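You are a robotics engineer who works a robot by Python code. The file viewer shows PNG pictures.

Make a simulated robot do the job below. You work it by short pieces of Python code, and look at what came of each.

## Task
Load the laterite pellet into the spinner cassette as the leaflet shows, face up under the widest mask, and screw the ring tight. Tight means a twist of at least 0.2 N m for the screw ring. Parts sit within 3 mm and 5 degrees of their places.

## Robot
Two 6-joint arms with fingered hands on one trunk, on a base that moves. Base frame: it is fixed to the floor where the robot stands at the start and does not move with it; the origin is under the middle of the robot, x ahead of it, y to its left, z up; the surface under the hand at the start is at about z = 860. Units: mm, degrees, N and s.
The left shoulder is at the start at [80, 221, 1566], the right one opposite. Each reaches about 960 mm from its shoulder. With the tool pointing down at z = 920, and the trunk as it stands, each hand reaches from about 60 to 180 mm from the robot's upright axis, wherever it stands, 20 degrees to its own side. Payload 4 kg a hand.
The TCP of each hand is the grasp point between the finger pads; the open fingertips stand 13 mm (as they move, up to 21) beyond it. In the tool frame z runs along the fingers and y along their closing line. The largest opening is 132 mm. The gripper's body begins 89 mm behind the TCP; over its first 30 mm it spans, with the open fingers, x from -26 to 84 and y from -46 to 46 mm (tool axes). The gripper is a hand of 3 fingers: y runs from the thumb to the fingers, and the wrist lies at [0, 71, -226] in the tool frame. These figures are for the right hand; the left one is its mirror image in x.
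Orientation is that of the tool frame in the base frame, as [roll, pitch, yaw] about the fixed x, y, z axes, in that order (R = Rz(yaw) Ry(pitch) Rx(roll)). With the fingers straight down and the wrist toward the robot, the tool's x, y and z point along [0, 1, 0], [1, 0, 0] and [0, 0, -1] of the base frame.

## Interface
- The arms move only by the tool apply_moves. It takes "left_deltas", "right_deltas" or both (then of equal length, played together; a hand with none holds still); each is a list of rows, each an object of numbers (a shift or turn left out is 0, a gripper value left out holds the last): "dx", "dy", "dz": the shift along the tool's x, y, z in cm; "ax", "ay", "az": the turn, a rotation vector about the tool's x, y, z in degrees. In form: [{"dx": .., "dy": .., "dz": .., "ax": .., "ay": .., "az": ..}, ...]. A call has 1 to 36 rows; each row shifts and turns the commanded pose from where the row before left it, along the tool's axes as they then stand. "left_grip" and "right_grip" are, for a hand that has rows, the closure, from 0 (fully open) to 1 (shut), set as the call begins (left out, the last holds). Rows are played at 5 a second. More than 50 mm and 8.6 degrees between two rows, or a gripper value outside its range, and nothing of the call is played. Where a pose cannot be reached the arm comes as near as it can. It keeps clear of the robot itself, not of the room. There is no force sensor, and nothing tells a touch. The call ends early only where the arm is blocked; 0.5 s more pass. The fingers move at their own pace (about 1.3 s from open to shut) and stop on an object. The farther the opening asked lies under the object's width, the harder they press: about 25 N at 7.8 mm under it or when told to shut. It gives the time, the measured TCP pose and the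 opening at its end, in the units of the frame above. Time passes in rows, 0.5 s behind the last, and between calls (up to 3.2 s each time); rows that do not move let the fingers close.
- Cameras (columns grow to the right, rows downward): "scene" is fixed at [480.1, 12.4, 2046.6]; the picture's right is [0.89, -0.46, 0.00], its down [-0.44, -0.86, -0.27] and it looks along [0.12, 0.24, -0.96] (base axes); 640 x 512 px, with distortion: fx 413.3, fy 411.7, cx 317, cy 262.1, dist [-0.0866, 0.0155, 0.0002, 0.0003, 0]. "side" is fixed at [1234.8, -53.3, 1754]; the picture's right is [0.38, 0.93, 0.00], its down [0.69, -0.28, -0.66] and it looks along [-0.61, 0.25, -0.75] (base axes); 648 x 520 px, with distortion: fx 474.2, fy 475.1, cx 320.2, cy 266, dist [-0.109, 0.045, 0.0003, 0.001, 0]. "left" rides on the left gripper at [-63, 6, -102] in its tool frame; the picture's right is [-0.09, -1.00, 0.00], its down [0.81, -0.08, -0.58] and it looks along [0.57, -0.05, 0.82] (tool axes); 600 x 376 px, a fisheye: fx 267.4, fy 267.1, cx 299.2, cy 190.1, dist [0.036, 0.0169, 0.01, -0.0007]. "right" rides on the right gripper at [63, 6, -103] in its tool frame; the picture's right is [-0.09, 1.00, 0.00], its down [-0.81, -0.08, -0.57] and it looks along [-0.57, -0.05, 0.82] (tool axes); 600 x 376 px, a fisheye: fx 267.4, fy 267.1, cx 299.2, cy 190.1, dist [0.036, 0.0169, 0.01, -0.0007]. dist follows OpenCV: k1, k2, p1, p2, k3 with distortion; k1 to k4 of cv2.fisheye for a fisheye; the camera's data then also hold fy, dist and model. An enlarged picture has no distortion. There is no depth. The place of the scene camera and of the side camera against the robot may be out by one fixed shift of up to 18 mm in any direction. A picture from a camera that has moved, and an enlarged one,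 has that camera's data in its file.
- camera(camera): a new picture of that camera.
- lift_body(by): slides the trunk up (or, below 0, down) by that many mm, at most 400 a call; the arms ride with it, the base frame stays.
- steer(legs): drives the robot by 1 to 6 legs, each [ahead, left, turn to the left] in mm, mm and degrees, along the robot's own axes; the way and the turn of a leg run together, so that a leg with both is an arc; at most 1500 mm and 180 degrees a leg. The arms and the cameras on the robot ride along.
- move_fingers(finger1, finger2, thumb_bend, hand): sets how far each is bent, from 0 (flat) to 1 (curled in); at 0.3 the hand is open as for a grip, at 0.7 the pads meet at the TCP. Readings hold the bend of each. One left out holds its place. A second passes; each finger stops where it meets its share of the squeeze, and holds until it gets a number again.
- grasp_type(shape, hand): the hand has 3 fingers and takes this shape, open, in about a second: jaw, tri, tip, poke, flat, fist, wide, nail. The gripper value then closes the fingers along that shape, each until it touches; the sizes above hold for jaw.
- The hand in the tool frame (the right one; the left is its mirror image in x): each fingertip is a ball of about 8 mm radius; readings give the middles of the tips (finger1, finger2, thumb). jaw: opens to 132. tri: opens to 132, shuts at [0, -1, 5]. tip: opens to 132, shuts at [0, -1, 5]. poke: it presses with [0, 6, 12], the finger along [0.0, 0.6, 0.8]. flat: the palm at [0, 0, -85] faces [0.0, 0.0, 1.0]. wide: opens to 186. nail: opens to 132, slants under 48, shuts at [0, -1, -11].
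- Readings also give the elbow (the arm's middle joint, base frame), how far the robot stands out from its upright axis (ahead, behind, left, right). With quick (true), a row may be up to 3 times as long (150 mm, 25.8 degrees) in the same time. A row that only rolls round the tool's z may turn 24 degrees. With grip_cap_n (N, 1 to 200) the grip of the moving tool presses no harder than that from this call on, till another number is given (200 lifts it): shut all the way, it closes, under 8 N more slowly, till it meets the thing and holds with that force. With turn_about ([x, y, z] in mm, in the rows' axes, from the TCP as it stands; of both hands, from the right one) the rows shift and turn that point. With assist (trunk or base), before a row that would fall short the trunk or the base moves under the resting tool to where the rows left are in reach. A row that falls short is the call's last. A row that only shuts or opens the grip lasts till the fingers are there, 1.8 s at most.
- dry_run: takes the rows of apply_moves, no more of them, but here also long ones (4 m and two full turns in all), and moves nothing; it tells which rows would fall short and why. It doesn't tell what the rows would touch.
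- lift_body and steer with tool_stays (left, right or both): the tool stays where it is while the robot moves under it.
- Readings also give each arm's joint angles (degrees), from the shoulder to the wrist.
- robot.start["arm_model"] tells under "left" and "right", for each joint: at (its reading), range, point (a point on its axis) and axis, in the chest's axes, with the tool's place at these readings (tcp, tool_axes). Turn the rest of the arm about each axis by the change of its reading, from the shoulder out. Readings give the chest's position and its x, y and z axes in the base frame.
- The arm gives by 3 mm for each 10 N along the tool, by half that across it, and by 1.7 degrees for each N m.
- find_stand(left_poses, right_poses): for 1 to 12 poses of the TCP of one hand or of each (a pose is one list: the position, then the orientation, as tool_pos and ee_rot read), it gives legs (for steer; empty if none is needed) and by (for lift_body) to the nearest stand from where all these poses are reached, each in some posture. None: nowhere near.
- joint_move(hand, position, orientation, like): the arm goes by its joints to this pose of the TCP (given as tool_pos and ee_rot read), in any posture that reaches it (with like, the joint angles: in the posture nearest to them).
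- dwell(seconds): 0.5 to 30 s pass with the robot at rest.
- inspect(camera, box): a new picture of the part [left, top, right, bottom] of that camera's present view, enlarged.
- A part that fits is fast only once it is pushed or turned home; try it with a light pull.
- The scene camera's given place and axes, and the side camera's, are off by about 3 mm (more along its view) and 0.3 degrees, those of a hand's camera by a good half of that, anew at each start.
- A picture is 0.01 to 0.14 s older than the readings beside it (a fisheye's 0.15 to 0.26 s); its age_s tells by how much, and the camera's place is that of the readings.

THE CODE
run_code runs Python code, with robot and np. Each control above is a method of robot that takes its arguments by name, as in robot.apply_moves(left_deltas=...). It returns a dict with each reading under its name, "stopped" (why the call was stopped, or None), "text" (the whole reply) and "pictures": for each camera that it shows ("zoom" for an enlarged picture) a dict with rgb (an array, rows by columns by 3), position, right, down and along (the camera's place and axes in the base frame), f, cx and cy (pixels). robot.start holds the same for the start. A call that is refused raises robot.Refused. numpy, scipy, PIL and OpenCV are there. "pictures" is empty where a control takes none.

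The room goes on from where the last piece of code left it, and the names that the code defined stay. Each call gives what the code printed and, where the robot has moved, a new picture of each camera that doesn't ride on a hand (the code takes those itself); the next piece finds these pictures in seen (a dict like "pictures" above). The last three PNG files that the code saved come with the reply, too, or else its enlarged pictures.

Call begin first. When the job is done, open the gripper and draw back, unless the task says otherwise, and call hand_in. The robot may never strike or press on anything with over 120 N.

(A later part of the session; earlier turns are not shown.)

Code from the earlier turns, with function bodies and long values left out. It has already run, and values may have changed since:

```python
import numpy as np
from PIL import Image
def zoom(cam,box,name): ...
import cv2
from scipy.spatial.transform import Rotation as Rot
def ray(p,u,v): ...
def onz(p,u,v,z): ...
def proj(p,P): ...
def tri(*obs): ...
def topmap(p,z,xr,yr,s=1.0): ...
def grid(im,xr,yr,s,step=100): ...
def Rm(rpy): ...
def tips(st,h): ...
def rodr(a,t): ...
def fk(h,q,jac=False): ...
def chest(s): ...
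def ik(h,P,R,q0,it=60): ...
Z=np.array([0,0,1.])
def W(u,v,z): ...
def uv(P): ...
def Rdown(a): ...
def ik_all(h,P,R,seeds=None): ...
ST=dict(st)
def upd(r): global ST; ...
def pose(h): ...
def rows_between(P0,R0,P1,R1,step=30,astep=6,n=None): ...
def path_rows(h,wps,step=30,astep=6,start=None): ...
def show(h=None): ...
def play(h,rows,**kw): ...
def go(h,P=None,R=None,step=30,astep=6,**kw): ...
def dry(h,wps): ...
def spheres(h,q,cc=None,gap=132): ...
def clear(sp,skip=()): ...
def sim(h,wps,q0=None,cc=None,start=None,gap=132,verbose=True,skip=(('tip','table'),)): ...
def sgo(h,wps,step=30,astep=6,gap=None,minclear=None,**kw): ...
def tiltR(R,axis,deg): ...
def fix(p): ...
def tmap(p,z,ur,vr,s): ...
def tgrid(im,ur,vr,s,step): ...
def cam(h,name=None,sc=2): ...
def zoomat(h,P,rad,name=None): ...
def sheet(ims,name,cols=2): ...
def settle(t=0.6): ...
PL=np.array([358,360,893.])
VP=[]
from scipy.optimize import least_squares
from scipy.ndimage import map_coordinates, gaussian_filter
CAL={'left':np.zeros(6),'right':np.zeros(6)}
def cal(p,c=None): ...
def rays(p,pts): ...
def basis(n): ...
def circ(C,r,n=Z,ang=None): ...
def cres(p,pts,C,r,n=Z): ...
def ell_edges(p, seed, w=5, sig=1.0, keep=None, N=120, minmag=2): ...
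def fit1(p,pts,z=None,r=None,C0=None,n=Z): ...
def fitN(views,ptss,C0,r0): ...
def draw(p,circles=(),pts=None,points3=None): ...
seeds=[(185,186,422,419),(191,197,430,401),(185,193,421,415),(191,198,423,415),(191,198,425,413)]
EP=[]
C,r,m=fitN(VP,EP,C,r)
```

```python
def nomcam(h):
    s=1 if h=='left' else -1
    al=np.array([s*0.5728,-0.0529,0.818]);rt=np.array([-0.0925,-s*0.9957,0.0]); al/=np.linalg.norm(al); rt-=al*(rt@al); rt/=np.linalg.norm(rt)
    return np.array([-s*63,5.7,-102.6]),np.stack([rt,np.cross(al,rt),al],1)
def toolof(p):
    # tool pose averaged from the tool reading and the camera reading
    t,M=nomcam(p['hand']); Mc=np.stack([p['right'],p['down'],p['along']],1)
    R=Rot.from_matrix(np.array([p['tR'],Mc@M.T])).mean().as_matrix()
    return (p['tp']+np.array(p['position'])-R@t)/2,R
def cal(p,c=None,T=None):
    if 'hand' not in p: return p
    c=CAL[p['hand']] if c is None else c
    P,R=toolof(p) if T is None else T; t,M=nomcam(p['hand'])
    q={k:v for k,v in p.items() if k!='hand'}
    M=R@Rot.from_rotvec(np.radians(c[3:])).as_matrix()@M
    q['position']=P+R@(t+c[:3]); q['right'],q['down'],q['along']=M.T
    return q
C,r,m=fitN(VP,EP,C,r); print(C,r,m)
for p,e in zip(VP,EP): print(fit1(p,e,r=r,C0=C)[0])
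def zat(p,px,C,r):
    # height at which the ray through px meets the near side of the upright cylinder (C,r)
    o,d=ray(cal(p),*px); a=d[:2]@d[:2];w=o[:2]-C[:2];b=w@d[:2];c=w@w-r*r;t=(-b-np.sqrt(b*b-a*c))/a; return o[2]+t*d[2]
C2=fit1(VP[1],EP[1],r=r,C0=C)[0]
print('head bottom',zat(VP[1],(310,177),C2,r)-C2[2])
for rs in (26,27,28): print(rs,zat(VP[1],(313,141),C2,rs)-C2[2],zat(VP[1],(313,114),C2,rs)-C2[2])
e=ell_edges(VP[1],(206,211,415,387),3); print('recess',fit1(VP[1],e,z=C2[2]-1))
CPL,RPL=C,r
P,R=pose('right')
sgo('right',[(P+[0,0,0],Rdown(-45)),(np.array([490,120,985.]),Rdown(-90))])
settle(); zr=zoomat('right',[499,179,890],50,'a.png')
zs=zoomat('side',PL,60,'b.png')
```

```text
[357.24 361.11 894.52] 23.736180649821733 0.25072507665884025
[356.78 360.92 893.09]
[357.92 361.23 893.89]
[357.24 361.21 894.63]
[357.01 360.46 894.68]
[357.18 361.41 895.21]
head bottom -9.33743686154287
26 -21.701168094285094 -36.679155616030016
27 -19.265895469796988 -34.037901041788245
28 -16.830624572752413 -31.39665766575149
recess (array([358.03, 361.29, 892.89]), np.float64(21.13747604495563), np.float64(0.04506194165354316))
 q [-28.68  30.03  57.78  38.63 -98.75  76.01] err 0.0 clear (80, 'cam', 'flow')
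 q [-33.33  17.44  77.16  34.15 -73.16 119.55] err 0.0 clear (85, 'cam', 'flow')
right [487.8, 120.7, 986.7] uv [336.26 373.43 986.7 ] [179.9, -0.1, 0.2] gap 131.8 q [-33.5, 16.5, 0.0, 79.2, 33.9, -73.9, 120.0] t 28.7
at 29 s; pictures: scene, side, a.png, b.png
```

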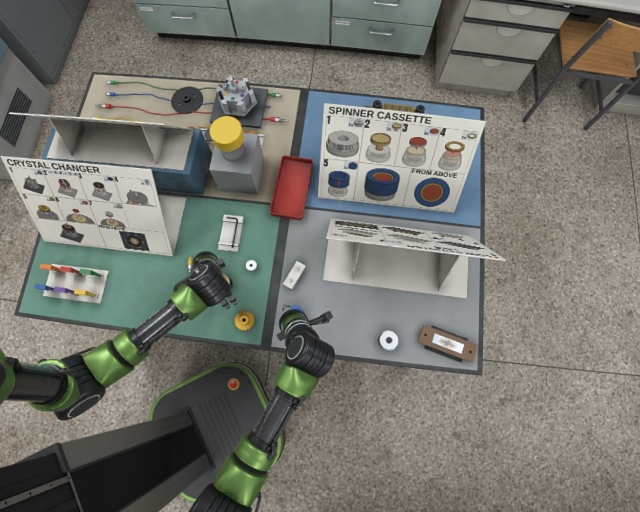

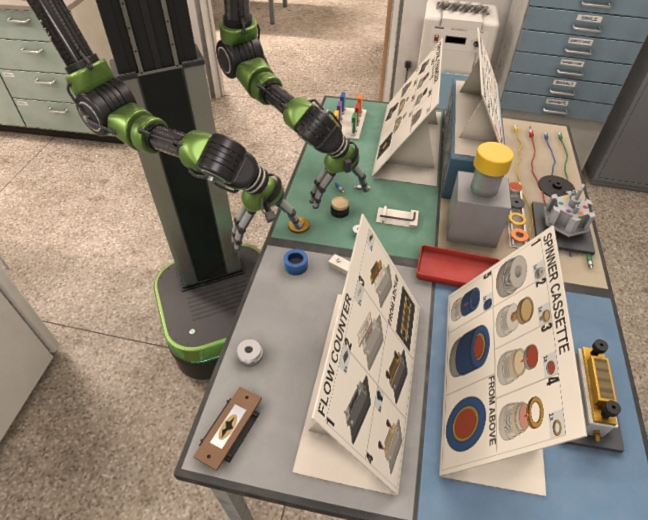

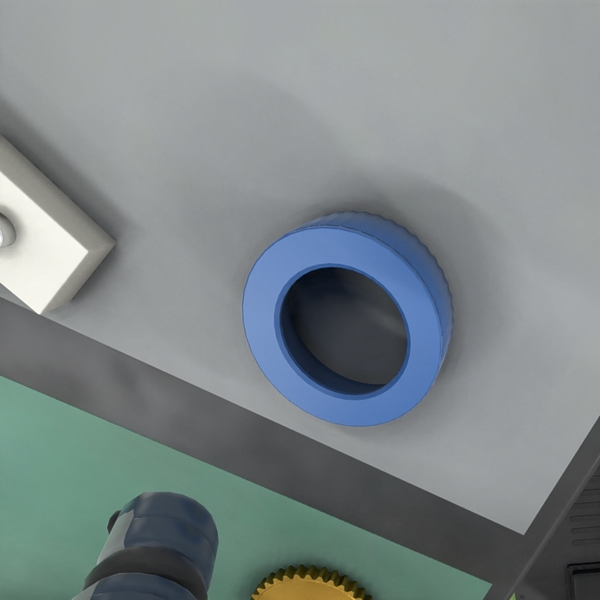

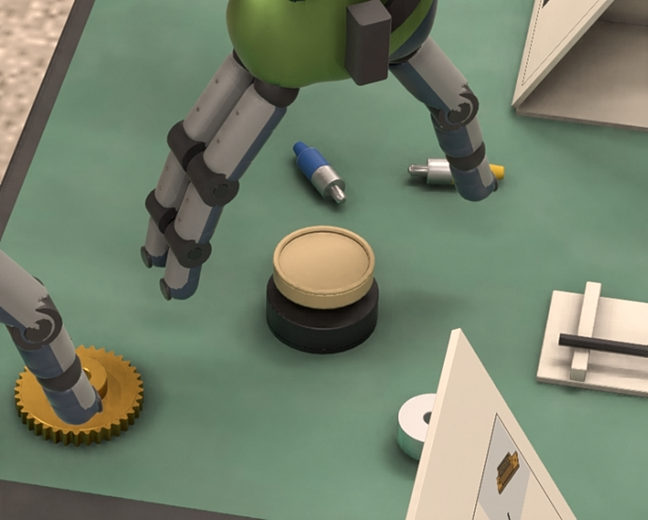

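```python
ZERO=dict(dx=0,dy=0,dz=0,ax=0,ay=0,az=0)
def grip(h,g,n=1,**kw):
    r=upd(robot.apply_moves(**{h+'_deltas':[ZERO]*n,h+'_grip':float(g)},**kw))
    print(h,'grip',g,'gap',ST[h+'_finger_gap'],ST[h+'_bend'],ST[h+'_fingertips'],ST[h+'_tool_pos']); return r
ims=[]
GT={}
for shp in ['jaw','tri','tip','nail']:
    upd(robot.grasp_type(shape=shp,hand='right')); print(shp); GT[shp]=[]
    for g in [0.3,0.45,0.55,0.65,0.75]:
        grip('right',g); GT[shp].append((g,ST['right_finger_gap'],ST['right_fingertips']))
        if g==0.65:
            settle(); ims.append(zoomat('side',pose('right')[0]+[0,0,40],85))
upd(robot.grasp_type(shape='jaw',hand='right'))
sheet(ims,'a.png')
```

```text
jaw
right grip 0.3 gap 93.3 [0.42, 0.42, 0.42] [[12.0, 54.0, 6.9], [-11.6, 54.1, 6.2], [0.3, -55.1, 3.5]] [487.8, 120.6, 986.7]
right grip 0.45 gap 72.3 [0.48, 0.48, 0.48] [[11.9, 43.9, 6.1], [-12.2, 44.5, 6.0], [0.2, -45.2, 3.9]] [487.8, 120.6, 986.7]
right grip 0.55 gap 58.4 [0.52, 0.52, 0.52] [[12.1, 37.3, 4.9], [-11.7, 36.4, 4.8], [-0.1, -38.4, 4.2]] [487.8, 120.6, 986.7]
right grip 0.65 gap 40.5 [0.58, 0.58, 0.58] [[11.8, 28.0, 5.2], [-12.5, 26.6, 4.8], [0.3, -25.8, 3.4]] [487.8, 120.6, 986.7]
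right grip 0.75 gap 32.1 [0.62, 0.62, 0.61] [[12.0, 21.9, 4.5], [-12.7, 22.7, 3.7], [-0.1, -21.9, 2.4]] [487.8, 120.6, 986.7]
tri
right grip 0.3 gap 93.2 [0.42, 0.42, 0.42] [[12.0, 53.5, 4.8], [-11.3, 53.6, 4.4], [-0.5, -54.4, 3.6]] [487.8, 120.6, 986.7]
right grip 0.45 gap 71.8 [0.48, 0.48, 0.48] [[11.7, 43.7, 5.6], [-12.6, 43.9, 5.0], [-0.3, -45.0, 4.1]] [487.8, 120.6, 986.7]
right grip 0.55 gap 59.4 [0.52, 0.52, 0.52] [[11.9, 36.4, 5.0], [-12.1, 37.1, 4.6], [0.2, -39.7, 4.1]] [487.8, 120.6, 986.7]
right grip 0.65 gap 40.2 [0.58, 0.58, 0.58] [[12.4, 26.4, 5.1], [-12.5, 27.4, 4.5], [-0.2, -27.0, 3.0]] [487.8, 120.6, 986.7]
right grip 0.75 gap 30.7 [0.6, 0.6, 0.61] [[12.2, 24.3, 6.0], [-11.6, 24.1, 5.7], [0.3, -25.4, 3.8]] [487.8, 120.6, 986.7]
tip
right grip 0.3 gap 93.3 [0.42, 0.42, 0.42] [[11.6, 54.3, 5.2], [-12.1, 53.6, 4.9], [0.4, -55.2, 4.9]] [487.8, 120.6, 986.7]
right grip 0.45 gap 71.9 [0.48, 0.48, 0.48] [[11.6, 44.9, 4.4], [-12.2, 43.9, 5.6], [-0.5, -45.4, 3.5]] [487.8, 120.6, 986.7]
right grip 0.55 gap 59.4 [0.52, 0.52, 0.52] [[12.0, 36.4, 4.8], [-11.6, 36.8, 5.0], [0.2, -39.1, 4.1]] [487.8, 120.6, 986.7]
right grip 0.65 gap 45.0 [0.57, 0.57, 0.56] [[12.3, 30.5, 4.6], [-12.4, 29.5, 5.0], [0.3, -31.0, 4.0]] [487.8, 120.6, 986.7]
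right grip 0.75 gap 30.8 [0.62, 0.62, 0.61] [[11.8, 22.4, 5.6], [-12.5, 22.4, 4.5], [0.0, -22.5, 3.4]] [487.8, 120.6, 986.7]
nail
right grip 0.3 gap 89.6 [0.43, 0.43, 0.43] [[12.3, 53.4, 4.6], [-11.4, 53.5, 4.8], [0.6, -54.0, 4.1]] [487.8, 120.6, 986.7]
right grip 0.45 gap 71.0 [0.51, 0.51, 0.52] [[11.4, 38.8, 5.4], [-11.7, 39.2, 5.2], [0.8, -39.1, 3.8]] [487.8, 120.6, 986.7]
right grip 0.55 gap 60.4 [0.54, 0.54, 0.48] [[11.5, 36.1, -1.9], [-12.1, 35.5, -2.2], [-0.6, -37.6, -4.1]] [487.8, 120.6, 986.7]
right grip 0.65 gap 41.4 [0.61, 0.61, 0.48] [[11.9, 29.5, -11.1], [-11.7, 28.6, -10.5], [-0.8, -29.1, -12.2]] [487.8, 120.6, 986.7]
right grip 0.75 gap 31.5 [0.66, 0.66, 0.48] [[12.5, 23.2, -11.2], [-12.7, 23.8, -10.1], [0.4, -22.8, -14.0]] [487.8, 120.6, 986.7]
at 61 s; pictures: scene, side, a.png
```

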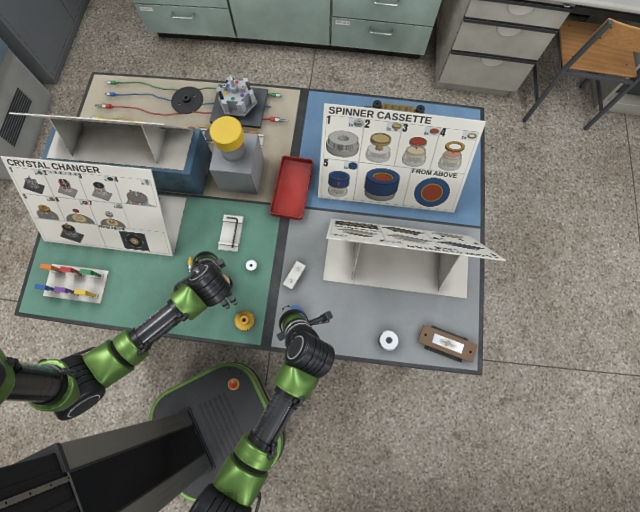

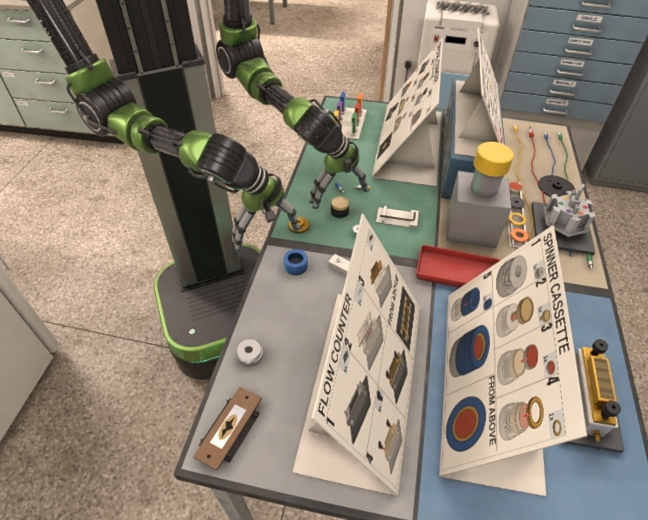

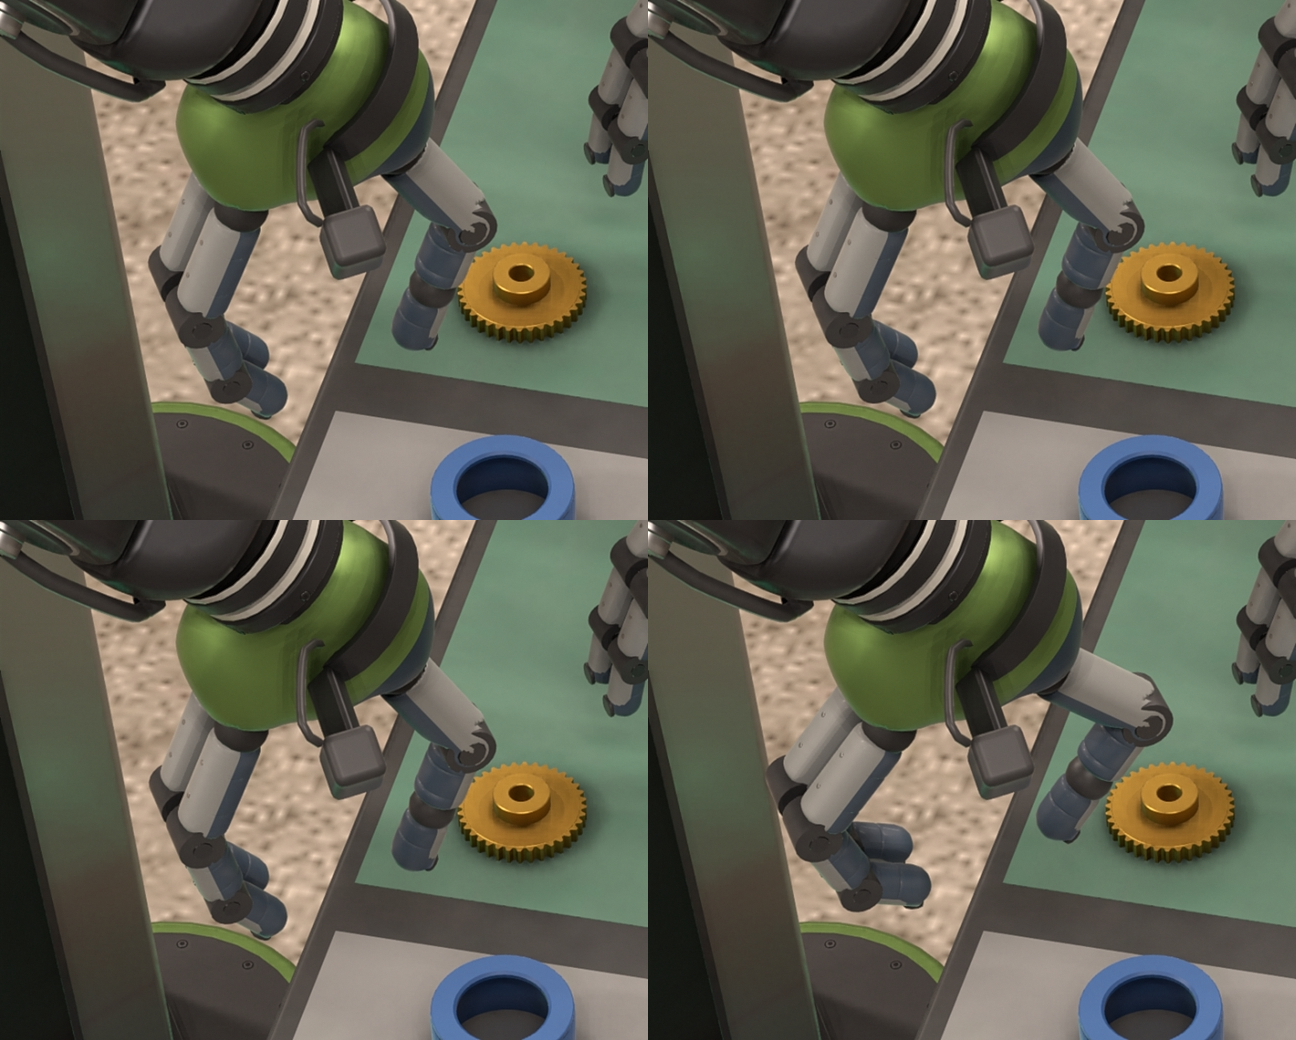

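```python
CMD={}
def resync(h):
    p=cam(h); p=dict(p); p['tp'],p['tR']=pose(h); p['hand']=h
    CMD[h]=toolof(p)
def mv(h,wps,step=30,astep=6,check=True,quiet=False,**kw):
    if not isinstance(wps,list): wps=[wps]
    P0,R0=CMD[h]; full=[]
    for P1,R1 in wps:
        P0=P0 if P1 is None else np.array(P1,float); R0=R0 if R1 is None else R1; full.append((P0,R0))
    if check:
        ok,q=sim(h,full,start=CMD[h],gap=ST[h+'_finger_gap'],verbose=not quiet)
        if not ok: raise RuntimeError('path not reachable')
    r=play(h,path_rows(h,full,step,astep,start=CMD[h]),**kw)
    CMD[h]=full[-1]
    if 'out of reach' in r['text'] or r.get('stopped'):
        print(r['text']); resync(h); raise RuntimeError('short')
    if not quiet: rep(h)
    return r
def dev(h):
    P,R=pose(h); return P-CMD[h][0],np.degrees(Rot.from_matrix(R@CMD[h][1].T).as_rotvec())
def rep(h):
    d,a=dev(h); print(h,'cmd',CMD[h][0],'dev',d,a,'gap',ST[h+'_finger_gap'],'q',ST[h+'_joint angles'],'t',ST['time'])
def rel(h,d,**kw): return mv(h,(CMD[h][0]+np.array(d,float),None),**kw)
def measure(p,C,r,w=(10,4,2.5),keep=None,free='C',n=Z):
    q=cal(p); C=np.array(C,float)
    for wi in w:
        e=ell_edges(p,proj(q,circ(C,r,n)),wi,keep=keep)
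        if free=='C': C,r,m=fit1(p,e,r=r,C0=C,n=n)
        else: C,r,m=fit1(p,e,z=C[2],n=n)
    return C,r,m,e
def intool(p,C):
    P,R=toolof(p); return (np.array(C)-P)@R
settle(); resync('left'); resync('right')
grip('left',0.48)
mv('left',(CPL+[0,0.7,22],Rdown(-90)))
settle(); rep('left')
p=zoomat('left',CPL,36)
C,r,m,e=measure(p,CPL,RPL,w=(6,3,2)); print(C,m,'tool',intool(p,C))
Image.fromarray(draw(p,[(C,r)])).save('a.png')
```

```text
left grip 0.48 gap 67.7 [0.49, 0.49, 0.49] [[-12.5, 42.0, 4.1], [11.9, 41.9, 5.2], [0.3, -42.8, 3.6]] [358.6, 359.5, 921.8]
 q [ 14.28 -13.7  101.33 -39.35 -79.12 -99.58] err 0.0 clear (82, 'knuck', 'table')
left cmd [357.24 361.81 916.52] dev [-1.34 -0.61 -0.92] [ 0.   0.2 -0. ] gap 67.7 q [14.1, -14.4, 0.0, 102.3, -39.4, -79.5, -99.6] t 64.3
left cmd [357.24 361.81 916.52] dev [-1.44 -0.71 -1.22] [ 0.   0.2 -0.1] gap 67.7 q [14.0, -14.4, 0.0, 102.3, -39.4, -79.4, -99.6] t 64.9
[356.66 360.58 895.  ] 0.05460578127049942 tool [ 0.68  0.32 20.88]
at 65 s; pictures: scene, side, a.png
```

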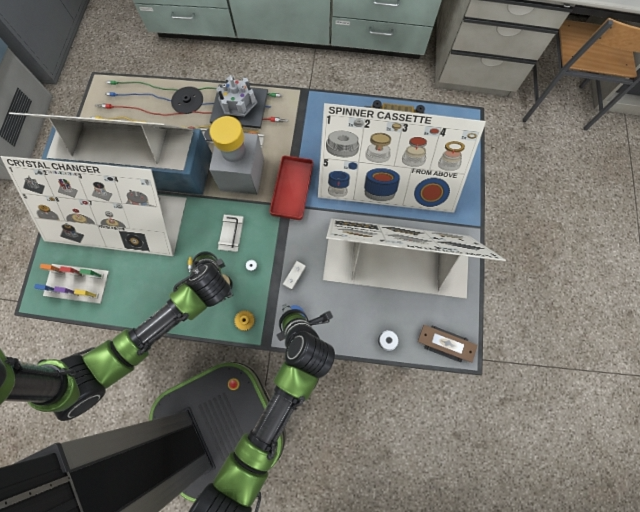

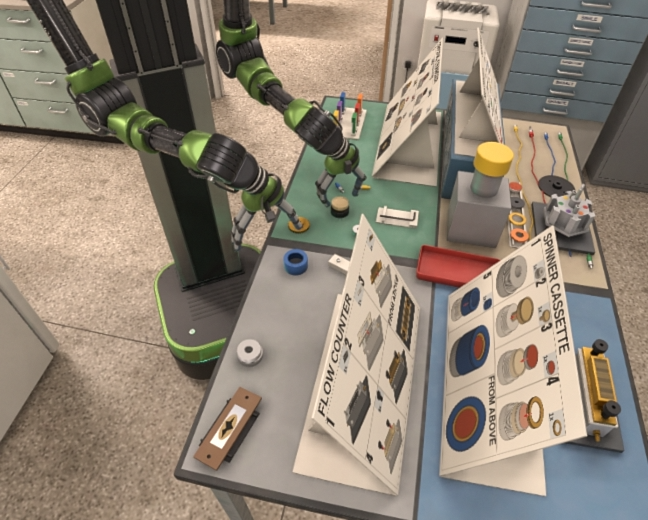

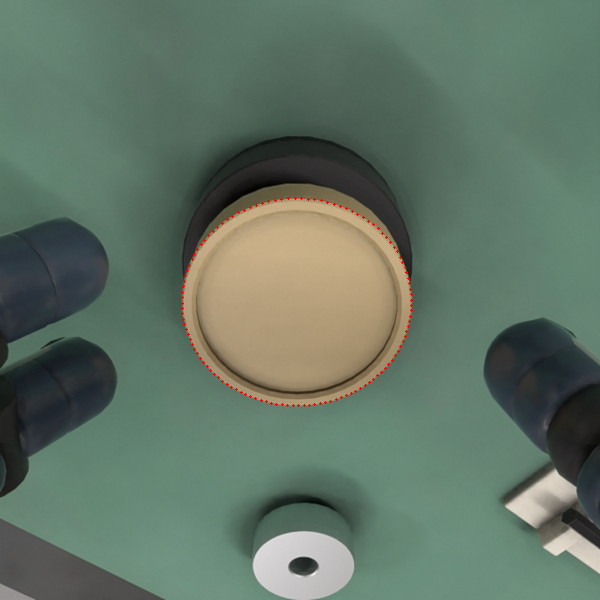

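```python
def ballcirc(q,Pc,r):
    o=np.array(q['position']);d=Pc-o;L=np.linalg.norm(d);n=d/L
    return (Pc-n*r*r/L,r*np.sqrt(1-r*r/L/L),n)
def ballfit(p,tt,r=8.0,w=(14,5,3)):
    q=cal(p);P,R=toolof(p);out=[];E=[]
    for k,t in enumerate(tt):
        Pc=P+R@np.array(t)
        dirn=R@np.array([0,-0.75,0.66] if k<2 else [0,0.5,0.85])
        c=proj(q,Pc)[0]; dv=proj(q,Pc+dirn)[0]-c; dv/=np.linalg.norm(dv)
        L=np.linalg.norm(Pc-q['position']); rr=r
        for wi in w:
            c=proj(q,Pc)[0]
            e=ell_edges(p,proj(q,circ(*ballcirc(q,Pc,rr))),wi,keep=lambda x,y:(np.array([x,y])-c)@dv>0.15*np.linalg.norm(np.array([x,y])-c))
            o,d=rays(q,e); a,b,n=basis(Pc-o); P0=Pc.copy()
            s=least_squares(lambda x:np.linalg.norm(np.cross(d,P0+a*x[0]+b*x[1]-o),axis=1)-x[2],[0,0,rr],loss='soft_l1',f_scale=0.05)
            Pc=P0+a*s.x[0]+b*s.x[1]; rr=s.x[2]
        out.append(((Pc-P)@R-np.array(t),rr,np.median(abs(s.fun)))); E.append(e)
    return out,np.vstack(E)
tt=[[-12,42,4.8],[12,42,4.8],[0,-42.8,3.9]]
o_,E=ballfit(p,tt)
for x in o_: print(x)
q=cal(p);P,R=toolof(p)
Image.fromarray(draw(p,[ballcirc(q,P+R@np.array(t),8) for t in tt],E)).resize((1200,1200)).save('a.png')
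```

```text
(array([-0.62,  0.69,  0.06]), np.float64(8.101020305197405), np.float64(0.04503271570994549))
(array([-0.83,  0.89,  0.28]), np.float64(8.12961906046584), np.float64(0.04964593326077349))
(array([-0.6 , -1.92, -0.52]), np.float64(9.300617682744269), np.float64(0.04833057873821822))
at 65 s; pictures: a.png
```

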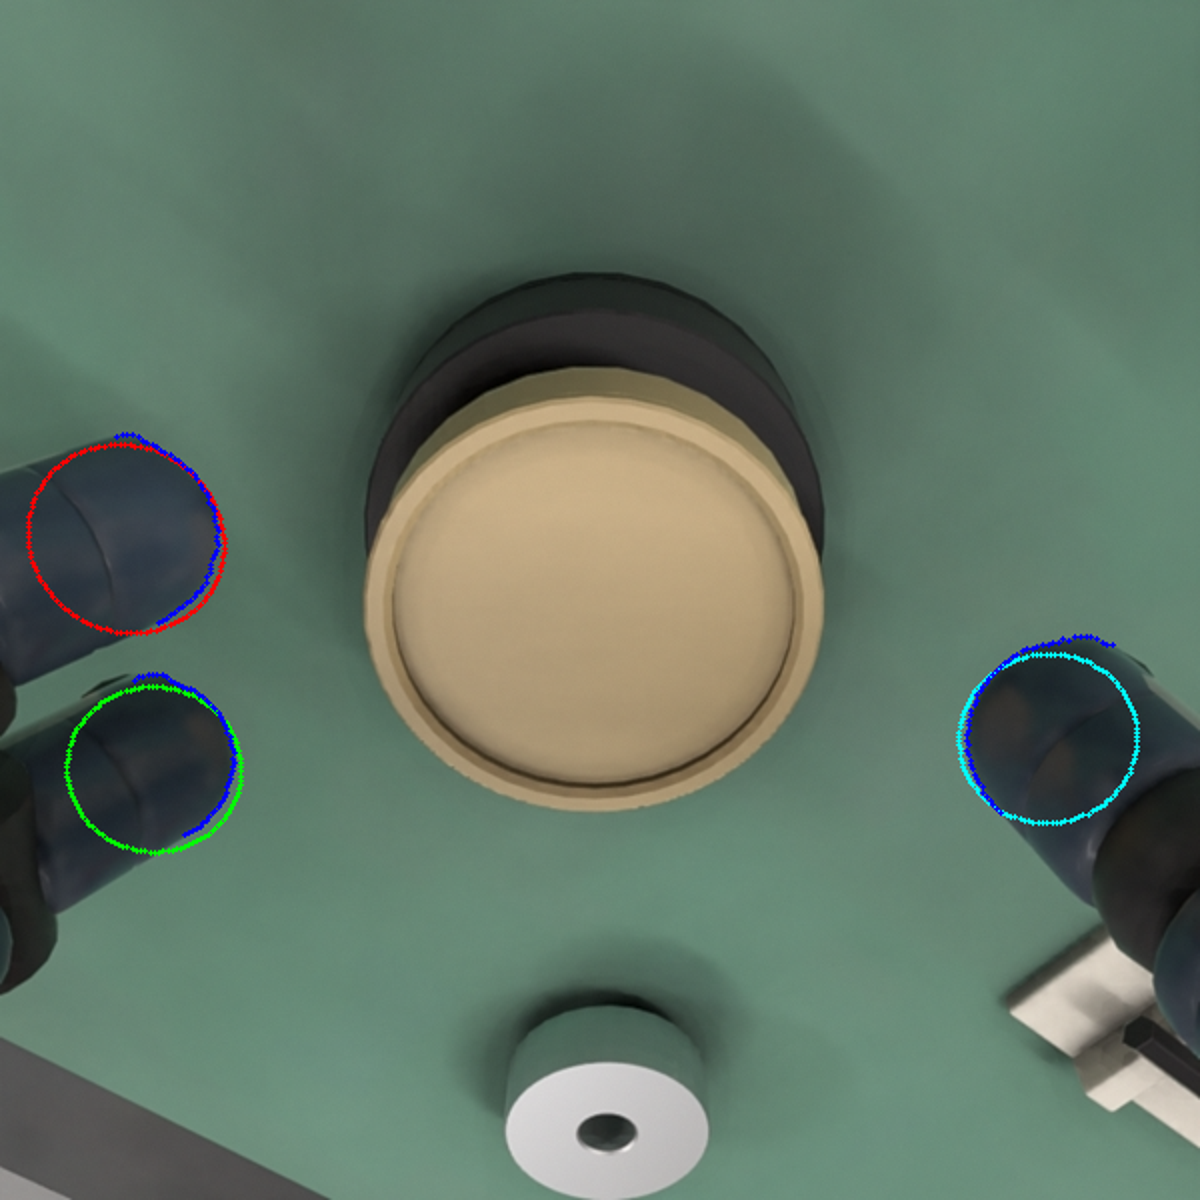

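```python
CAL['left']=np.array([0.9,0,0.6,0,0,0.])
C,r,m,e=measure(p,CPL,RPL,w=(8,3,2)); t=intool(p,C); print(t)
d=CMD['left'][1]@(t-np.array([0,0.5,0.5]))
rel('left',[d[0],d[1],0],quiet=True)
rel('left',[0,0,d[2]],step=8)
settle()
p=zoomat('left',CPL,36); C,r,m,e=measure(p,CPL,RPL,w=(10,3,2)); print(C,m,'tool',intool(p,C))
grip('left',1.0,grip_cap_n=10); settle(1.0); rep('left'); print(ST['left_fingertips'])
p2=zoomat('left',CPL,36); C,r,m,e=measure(p2,CPL,RPL,w=(10,3,2)); print(C,m,'tool',intool(p2,C))
sheet([p,draw(p2,[(C,r)]),zoomat('side',CPL,60)],'a.png')
```

```text
[ 1.59  0.33 21.49]
 q [ 14.23 -12.89  97.08 -39.83 -76.49 -97.3 ] err 0.0 clear (61, 'knuck', 'table')
left cmd [358.83 361.99 895.53] dev [-1.33 -0.79  0.37] [ 0.   0.3 -0.1] gap 67.7 q [14.0, -13.6, 0.0, 98.2, -39.8, -77.0, -97.5] t 66.5
[358.8  361.56 889.46] 0.10761153119632816 tool [0.86 0.03 6.52]
left grip 1.0 gap 39.6 [0.58, 0.58, 0.58] [[-12.4, 29.5, 5.0], [12.0, 28.0, 5.2], [0.3, -27.1, 3.3]] [357.4, 361.2, 895.7]
left cmd [358.83 361.99 895.53] dev [-1.43 -0.79  0.27] [ 0.   0.2 -0.1] gap 39.7 q [14.0, -13.6, 0.0, 98.2, -39.9, -76.9, -97.4] t 70.0
[[-12.4, 29.5, 5.0], [12.0, 28.0, 5.2], [0.3, -27.1, 3.3]]
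[358.65 360.66 890.38] 0.12849539098664486 tool [0.71 0.93 5.55]
at 70 s; pictures: scene, side, a.png
```

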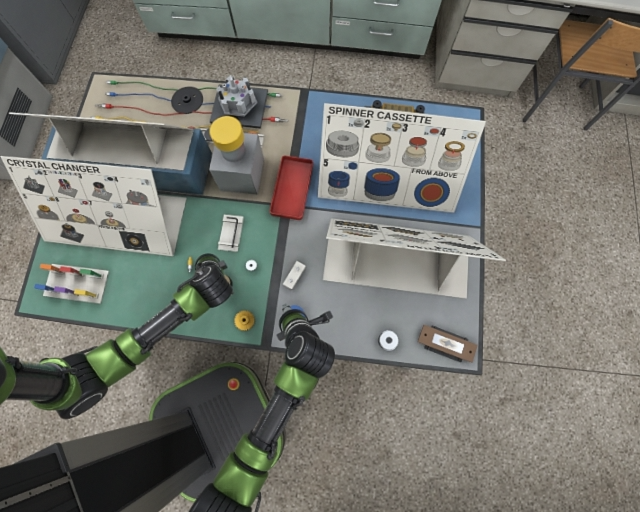

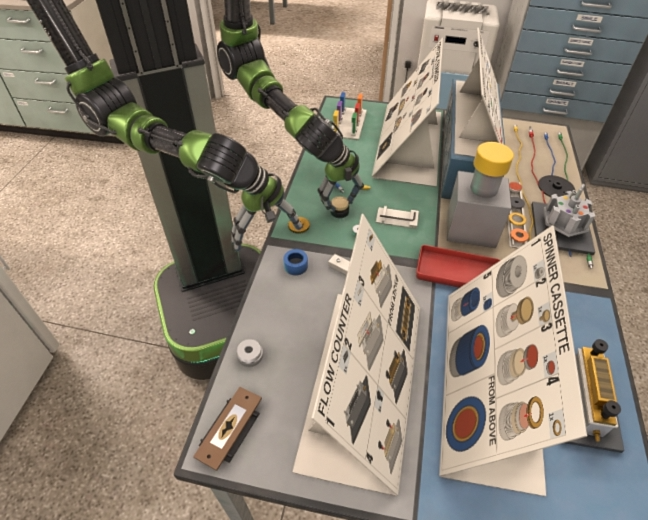

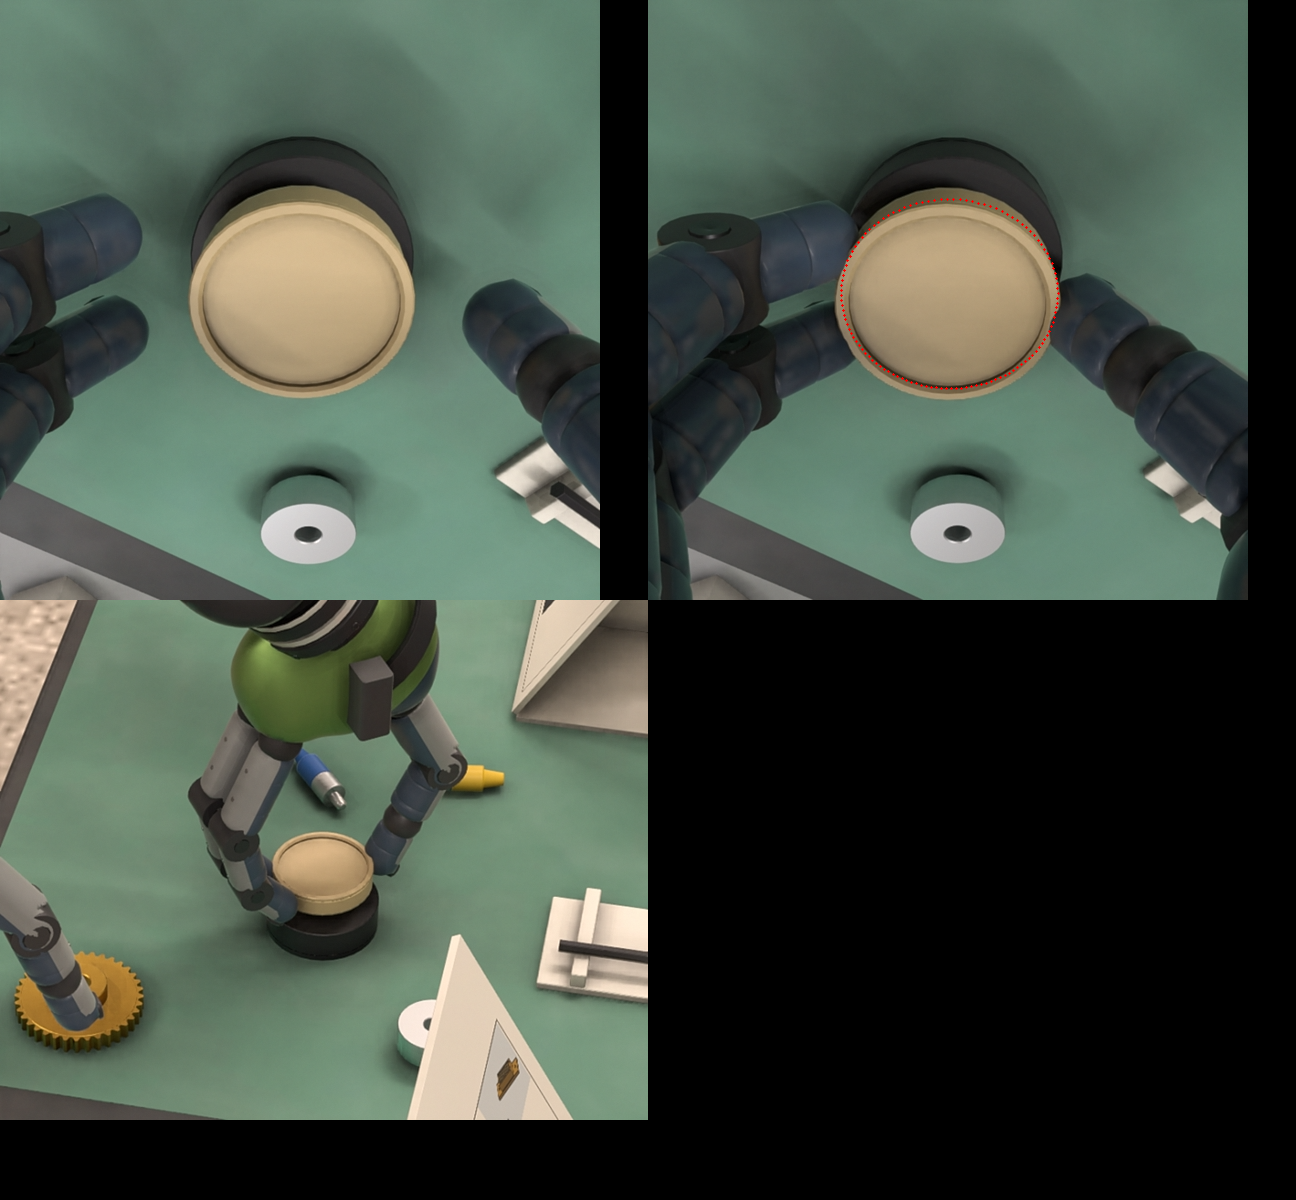

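```python
def seedfit(p,seed,r,C0,w=(4,2.5),keep=None,free='C'):
    e=ell_edges(p,seed,w[0],keep=keep)
    C,r,m=fit1(p,e,r=r,C0=np.array(C0,float)) if free=='C' else fit1(p,e,z=C0[2])
    return measure(p,C,r,w=w[1:],keep=keep,free=free)
def fit_tilt(p,e,C,r):
    q=cal(p)
    f=lambda x:cres(q,e,x[:3],r,np.r_[x[3:5],1]/np.linalg.norm(np.r_[x[3:5],1]))
    s=least_squares(f,np.r_[C,0,0],loss='soft_l1',f_scale=0.08); return s.x[:3],np.degrees(s.x[3:5]),np.median(abs(s.fun))
for pp,sd in ((p,(190,201,414,398)),(p2,(188,203,413,400))):
    C,r,m,e=seedfit(pp,sd,RPL,CPL); print(C,m,intool(pp,C),fit_tilt(pp,e,C,r))
rel('left',[0,0,32],step=6,quiet=True); rel('left',[0,0,30],step=15); settle()
p3=zoomat('left',CMD['left'][0],36)
C,r,m,e=measure(p3,toolof(p3)[0]+toolof(p3)[1]@intool(p2,C),RPL,w=(4,2.5)); print(C,m,intool(p3,C),fit_tilt(p3,e,C,r)); print(ST['left_fingertips'])
sheet([draw(p3,[(C,r)]),zoomat('side',CMD['left'][0]-[0,0,30],60),zoomat('right',CMD['left'][0]-[0,0,30],60)],'a.png')
```

```text
[357.68 360.97 895.  ] 0.07131340298822053 [-0.28  0.63  0.98] (array([357.84, 361.03, 894.63]), array([-0.66,  0.28]), np.float64(0.05933244186338271))
[357.84 360.27 895.56] 0.11074803573250236 [-0.12  1.33  0.38] (array([358.03, 360.19, 895.1 ]), array([-0.77, -0.68]), np.float64(0.07190438732189541))
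 q [  14.24  -14.03  108.46  -38.74  -84.43 -103.88] err 0.0 clear (123, 'knuck', 'table')
left cmd [358.83 361.99 957.53] dev [-1.83  0.41 -1.33] [ 0.   0.2 -0. ] gap 39.7 q [14.3, -14.7, 0.0, 109.3, -38.8, -84.5, -104.0] t 72.5
[357.72 361.87 955.41] 0.10293266007967716 [-0.04  1.31  0.45] (array([357.88, 361.79, 955.  ]), array([-0.71, -0.73]), np.float64(0.08253077602993741))
[[-12.4, 29.5, 5.0], [12.0, 28.0, 5.2], [0.3, -27.1, 3.3]]
at 73 s; pictures: scene, side, a.png
```

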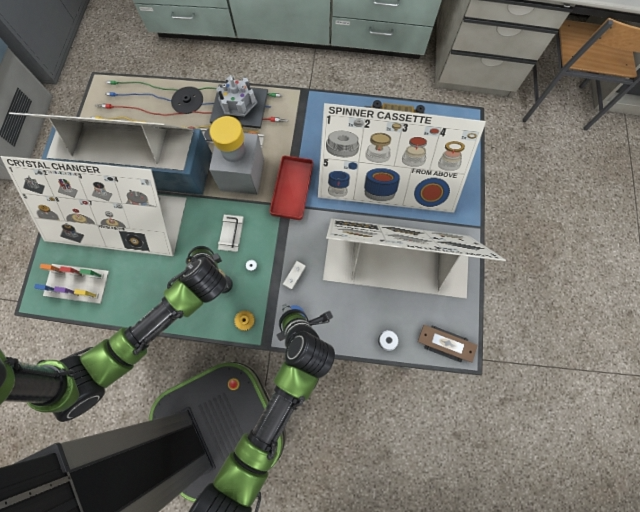

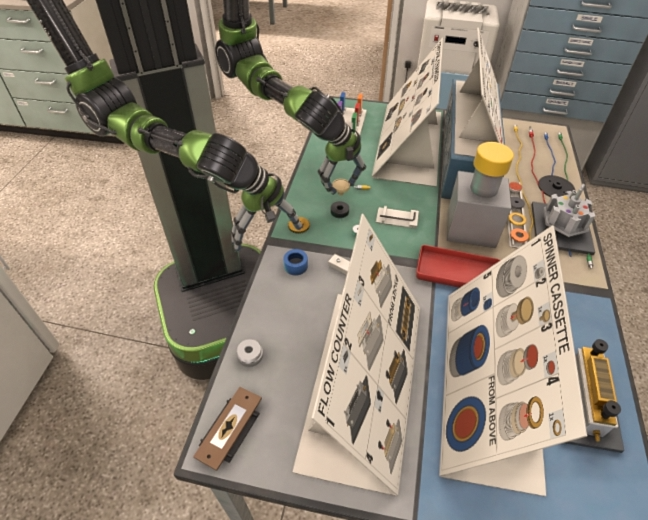

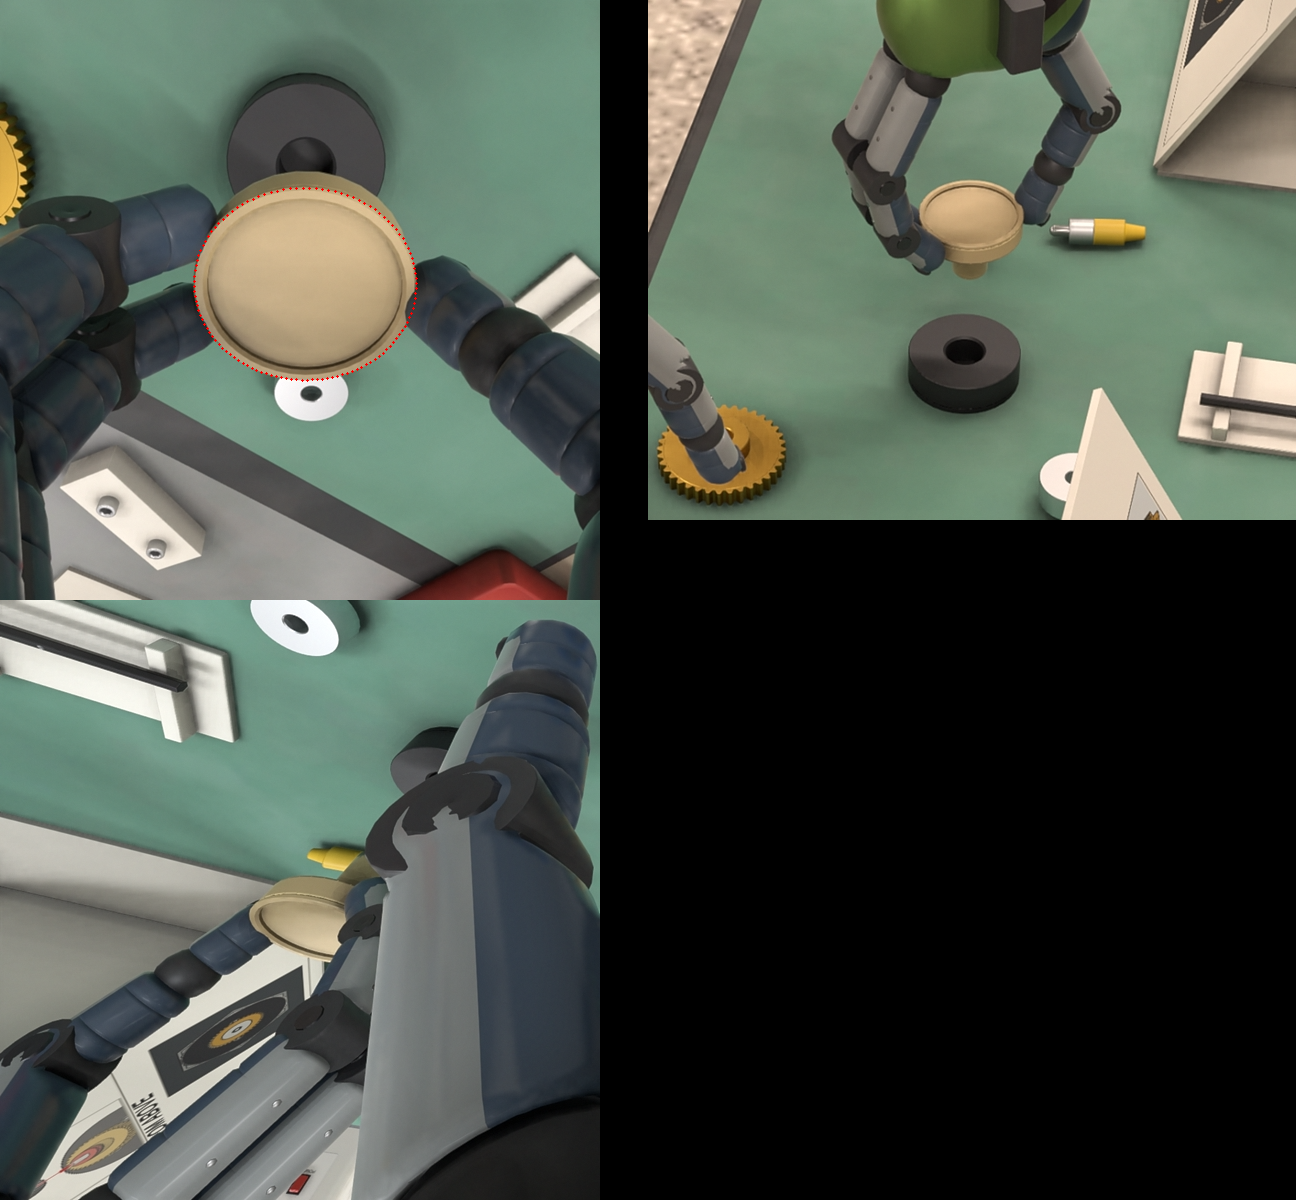

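```python
PLT=intool(p3,C)
mv('right',(np.array([400,-170,1000.]),None))
mv('left',(np.array([380,220,990.]),None))
def rpos():
    x,y,hd=ST['robot x, y, heading']; return np.array([x,y,0.]),hd
def drive_to(u,v,hd=None,turn_first=False):
    p,h0=rpos(); d=W(u,v,0)-p; a=np.radians(h0)
    legs=[]
    dh=0 if hd is None else (hd-h0+180)%360-180
    if turn_first and abs(dh)>0.3: legs.append([0,0,float(dh)]); a=np.radians(h0+dh)
    if np.linalg.norm(d)>3:
        n=int(np.ceil(np.linalg.norm(d)/1450))
        legs+=[[float(d[0]*np.cos(a)+d[1]*np.sin(a))/n,float(-d[0]*np.sin(a)+d[1]*np.cos(a))/n,0]]*n
    if not turn_first and abs(dh)>0.3: legs.append([0,0,float(dh)])
    r=upd(robot.steer(legs=legs))
    if r.get('stopped') or 'bump' in r['text']: print(r['text'])
    settle(0.8)
    for h in('left','right'): resync(h)
    p,h0=rpos(); print('robot uv',uv(p)[:2],'heading',h0,'stands out',ST['stands out'],'t',ST['time']); return r
r=drive_to(470,-70,55.9); print(r['text'])
pl=cam('left','a.png',1)
```

```text
q [   3.36   -8.74  110.88   40.83 -101.6    95.27] err 0.0 clear (138, 'cam', 'flow')
right cmd [ 400. -170. 1000.] dev [ 1.3 -0.6 -0.2] [-0.06 -0.    0.04] gap 131.0 q [3.8, -9.1, 0.0, 111.6, 41.0, -102.0, 95.1] t 76.3
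 q [ -13.09  -10.7   110.94  -40.62 -106.32  -86.69] err 0.0 clear (129, 'knuck', 'table')
left cmd [380. 220. 990.] dev [-1.3 -1.4 -1.9] [ 0.   0.3 -0.1] gap 39.7 q [-13.6, -11.3, 0.0, 111.6, -40.7, -106.7, -86.4] t 78.6
robot uv [467.27 -70.68] heading 55.0 stands out [490.0, 290.0, 307.0, 298.0] t 84.5
time: 83.7
left_tool_pos: [382.4, 117.7, 987.9]
left_ee_rot: [180.0, -0.2, 55.1]
left_finger_gap: 38.9
left_shape: jaw
left_bend: [0.58, 0.58, 0.58]
left_fingertips: [[-11.6, 27.7, 4.7], [11.8, 27.6, 5.3], [-0.3, -28.0, 4.1]]
left_joint angles: [-13.6, -11.6, 0.0, 111.8, -40.6, -106.4, -86.2]
left_elbow: [182.9, -150.4, 1190.4]
right_tool_pos: [714.3, -86.5, 1000.6]
right_ee_rot: [-180.0, 0.0, 55.3]
right_finger_gap: 131.0
right_shape: jaw
right_bend: [0.3, 0.3, 0.27]
right_fingertips: [[11.7, 73.0, 5.4], [-11.6, 74.3, 5.1], [0.0, -74.9, 4.3]]
right_joint angles: [3.6, -9.1, 0.0, 111.6, 40.9, -101.8, 95.2]
right_elbow: [561.1, -397.3, 1189.4]
trunk travel left (down, up): [-818.0, 22.0]
robot x, y, heading: [347.3, -320.5, 55.1]
stands out: [490.0, 290.0, 308.0, 298.0]
chest position: [347.1, -316.3, 1566.3]
chest axes: [[0.5714, 0.8207, -0.0013], [-0.8207, 0.5714, -0.0003], [0.0004, 0.0012, 1.0]]
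at 85 s; pictures: scene, side, a.png
```

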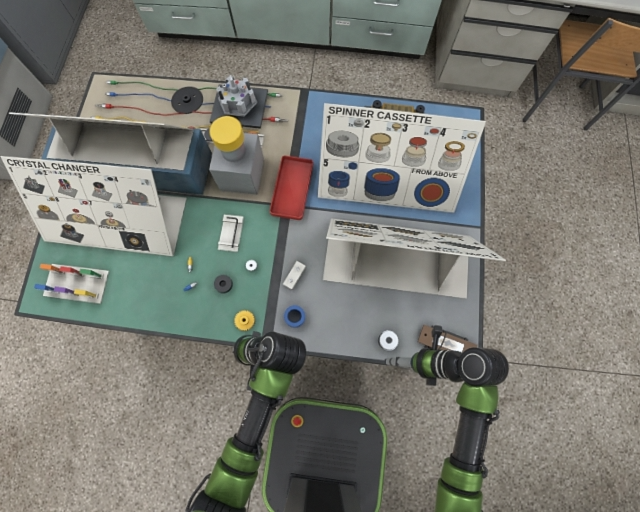

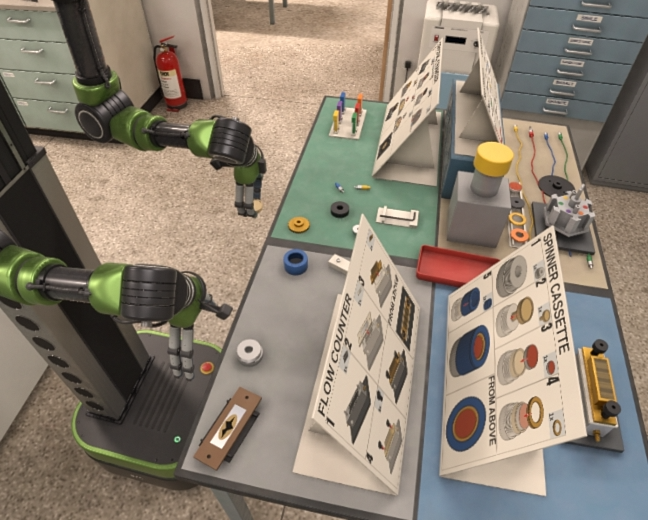

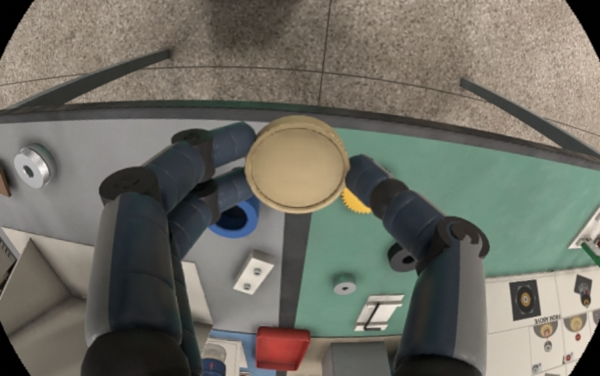

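```python
B0=np.array([700,1.5,886.])
grip('right',0.3)
VB=[]
for a,off in [(-35,W(0,0,70)),(-35,W(0,45,35)),(-85,W(0,0,40)),(5,W(0,0,30))]:
    mv('right',(B0+off,Rdown(a)))
    settle(); VB.append(zoomat('right',B0-[0,0,8],30))
sheet(VB,'a.png')
```

```text
right grip 0.3 gap 91.9 [0.43, 0.43, 0.42] [[12.6, 52.7, 4.8], [-12.3, 52.9, 5.4], [-0.6, -53.9, 4.8]] [714.1, -86.7, 999.2]
 q [ -6.62   1.16  93.27  39.61 -89.2   98.06] err 0.0 clear (59, 'cam', 'flow')
right cmd [700.    1.5 956. ] dev [-0.3 -0.3  1. ] [-0.06 -0.08  0.2 ] gap 92.8 q [-6.4, 0.6, 0.0, 94.4, 39.7, -89.8, 97.9] t 87.5
 q [ -5.89   8.76  78.36  39.93 -84.03  92.81] err 0.0 clear (14, 'cam', 'flow')
right cmd [725.23  38.76 921.  ] dev [ 1.27 -0.46 -1.2 ] [0.  0.  0.2] gap 92.8 q [-5.7, 8.3, 0.0, 79.1, 40.0, -84.3, 92.5] t 89.8
 q [-11.78  -6.11  96.13  21.49 -55.59 145.15] err 0.0 clear (21, 'cam', 'flow')
right cmd [700.    1.5 926. ] dev [0.3 1.5 2.5] [ 0.08  0.21 -0.  ] gap 92.8 q [-11.6, -6.6, 0.0, 97.2, 21.8, -55.9, 145.1] t 93.5
 q [  -8.      9.3    76.89   34.7  -106.84   62.26] err 0.0 clear (36, 'wrist', 'flow')
right cmd [700.    1.5 916. ] dev [ 0.  -0.2  1.1] [-0.01  0.1  -0.2 ] gap 92.8 q [-7.8, 8.6, 0.0, 78.2, 34.9, -107.3, 62.5] t 97.5
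at 98 s; pictures: scene, side, a.png
```

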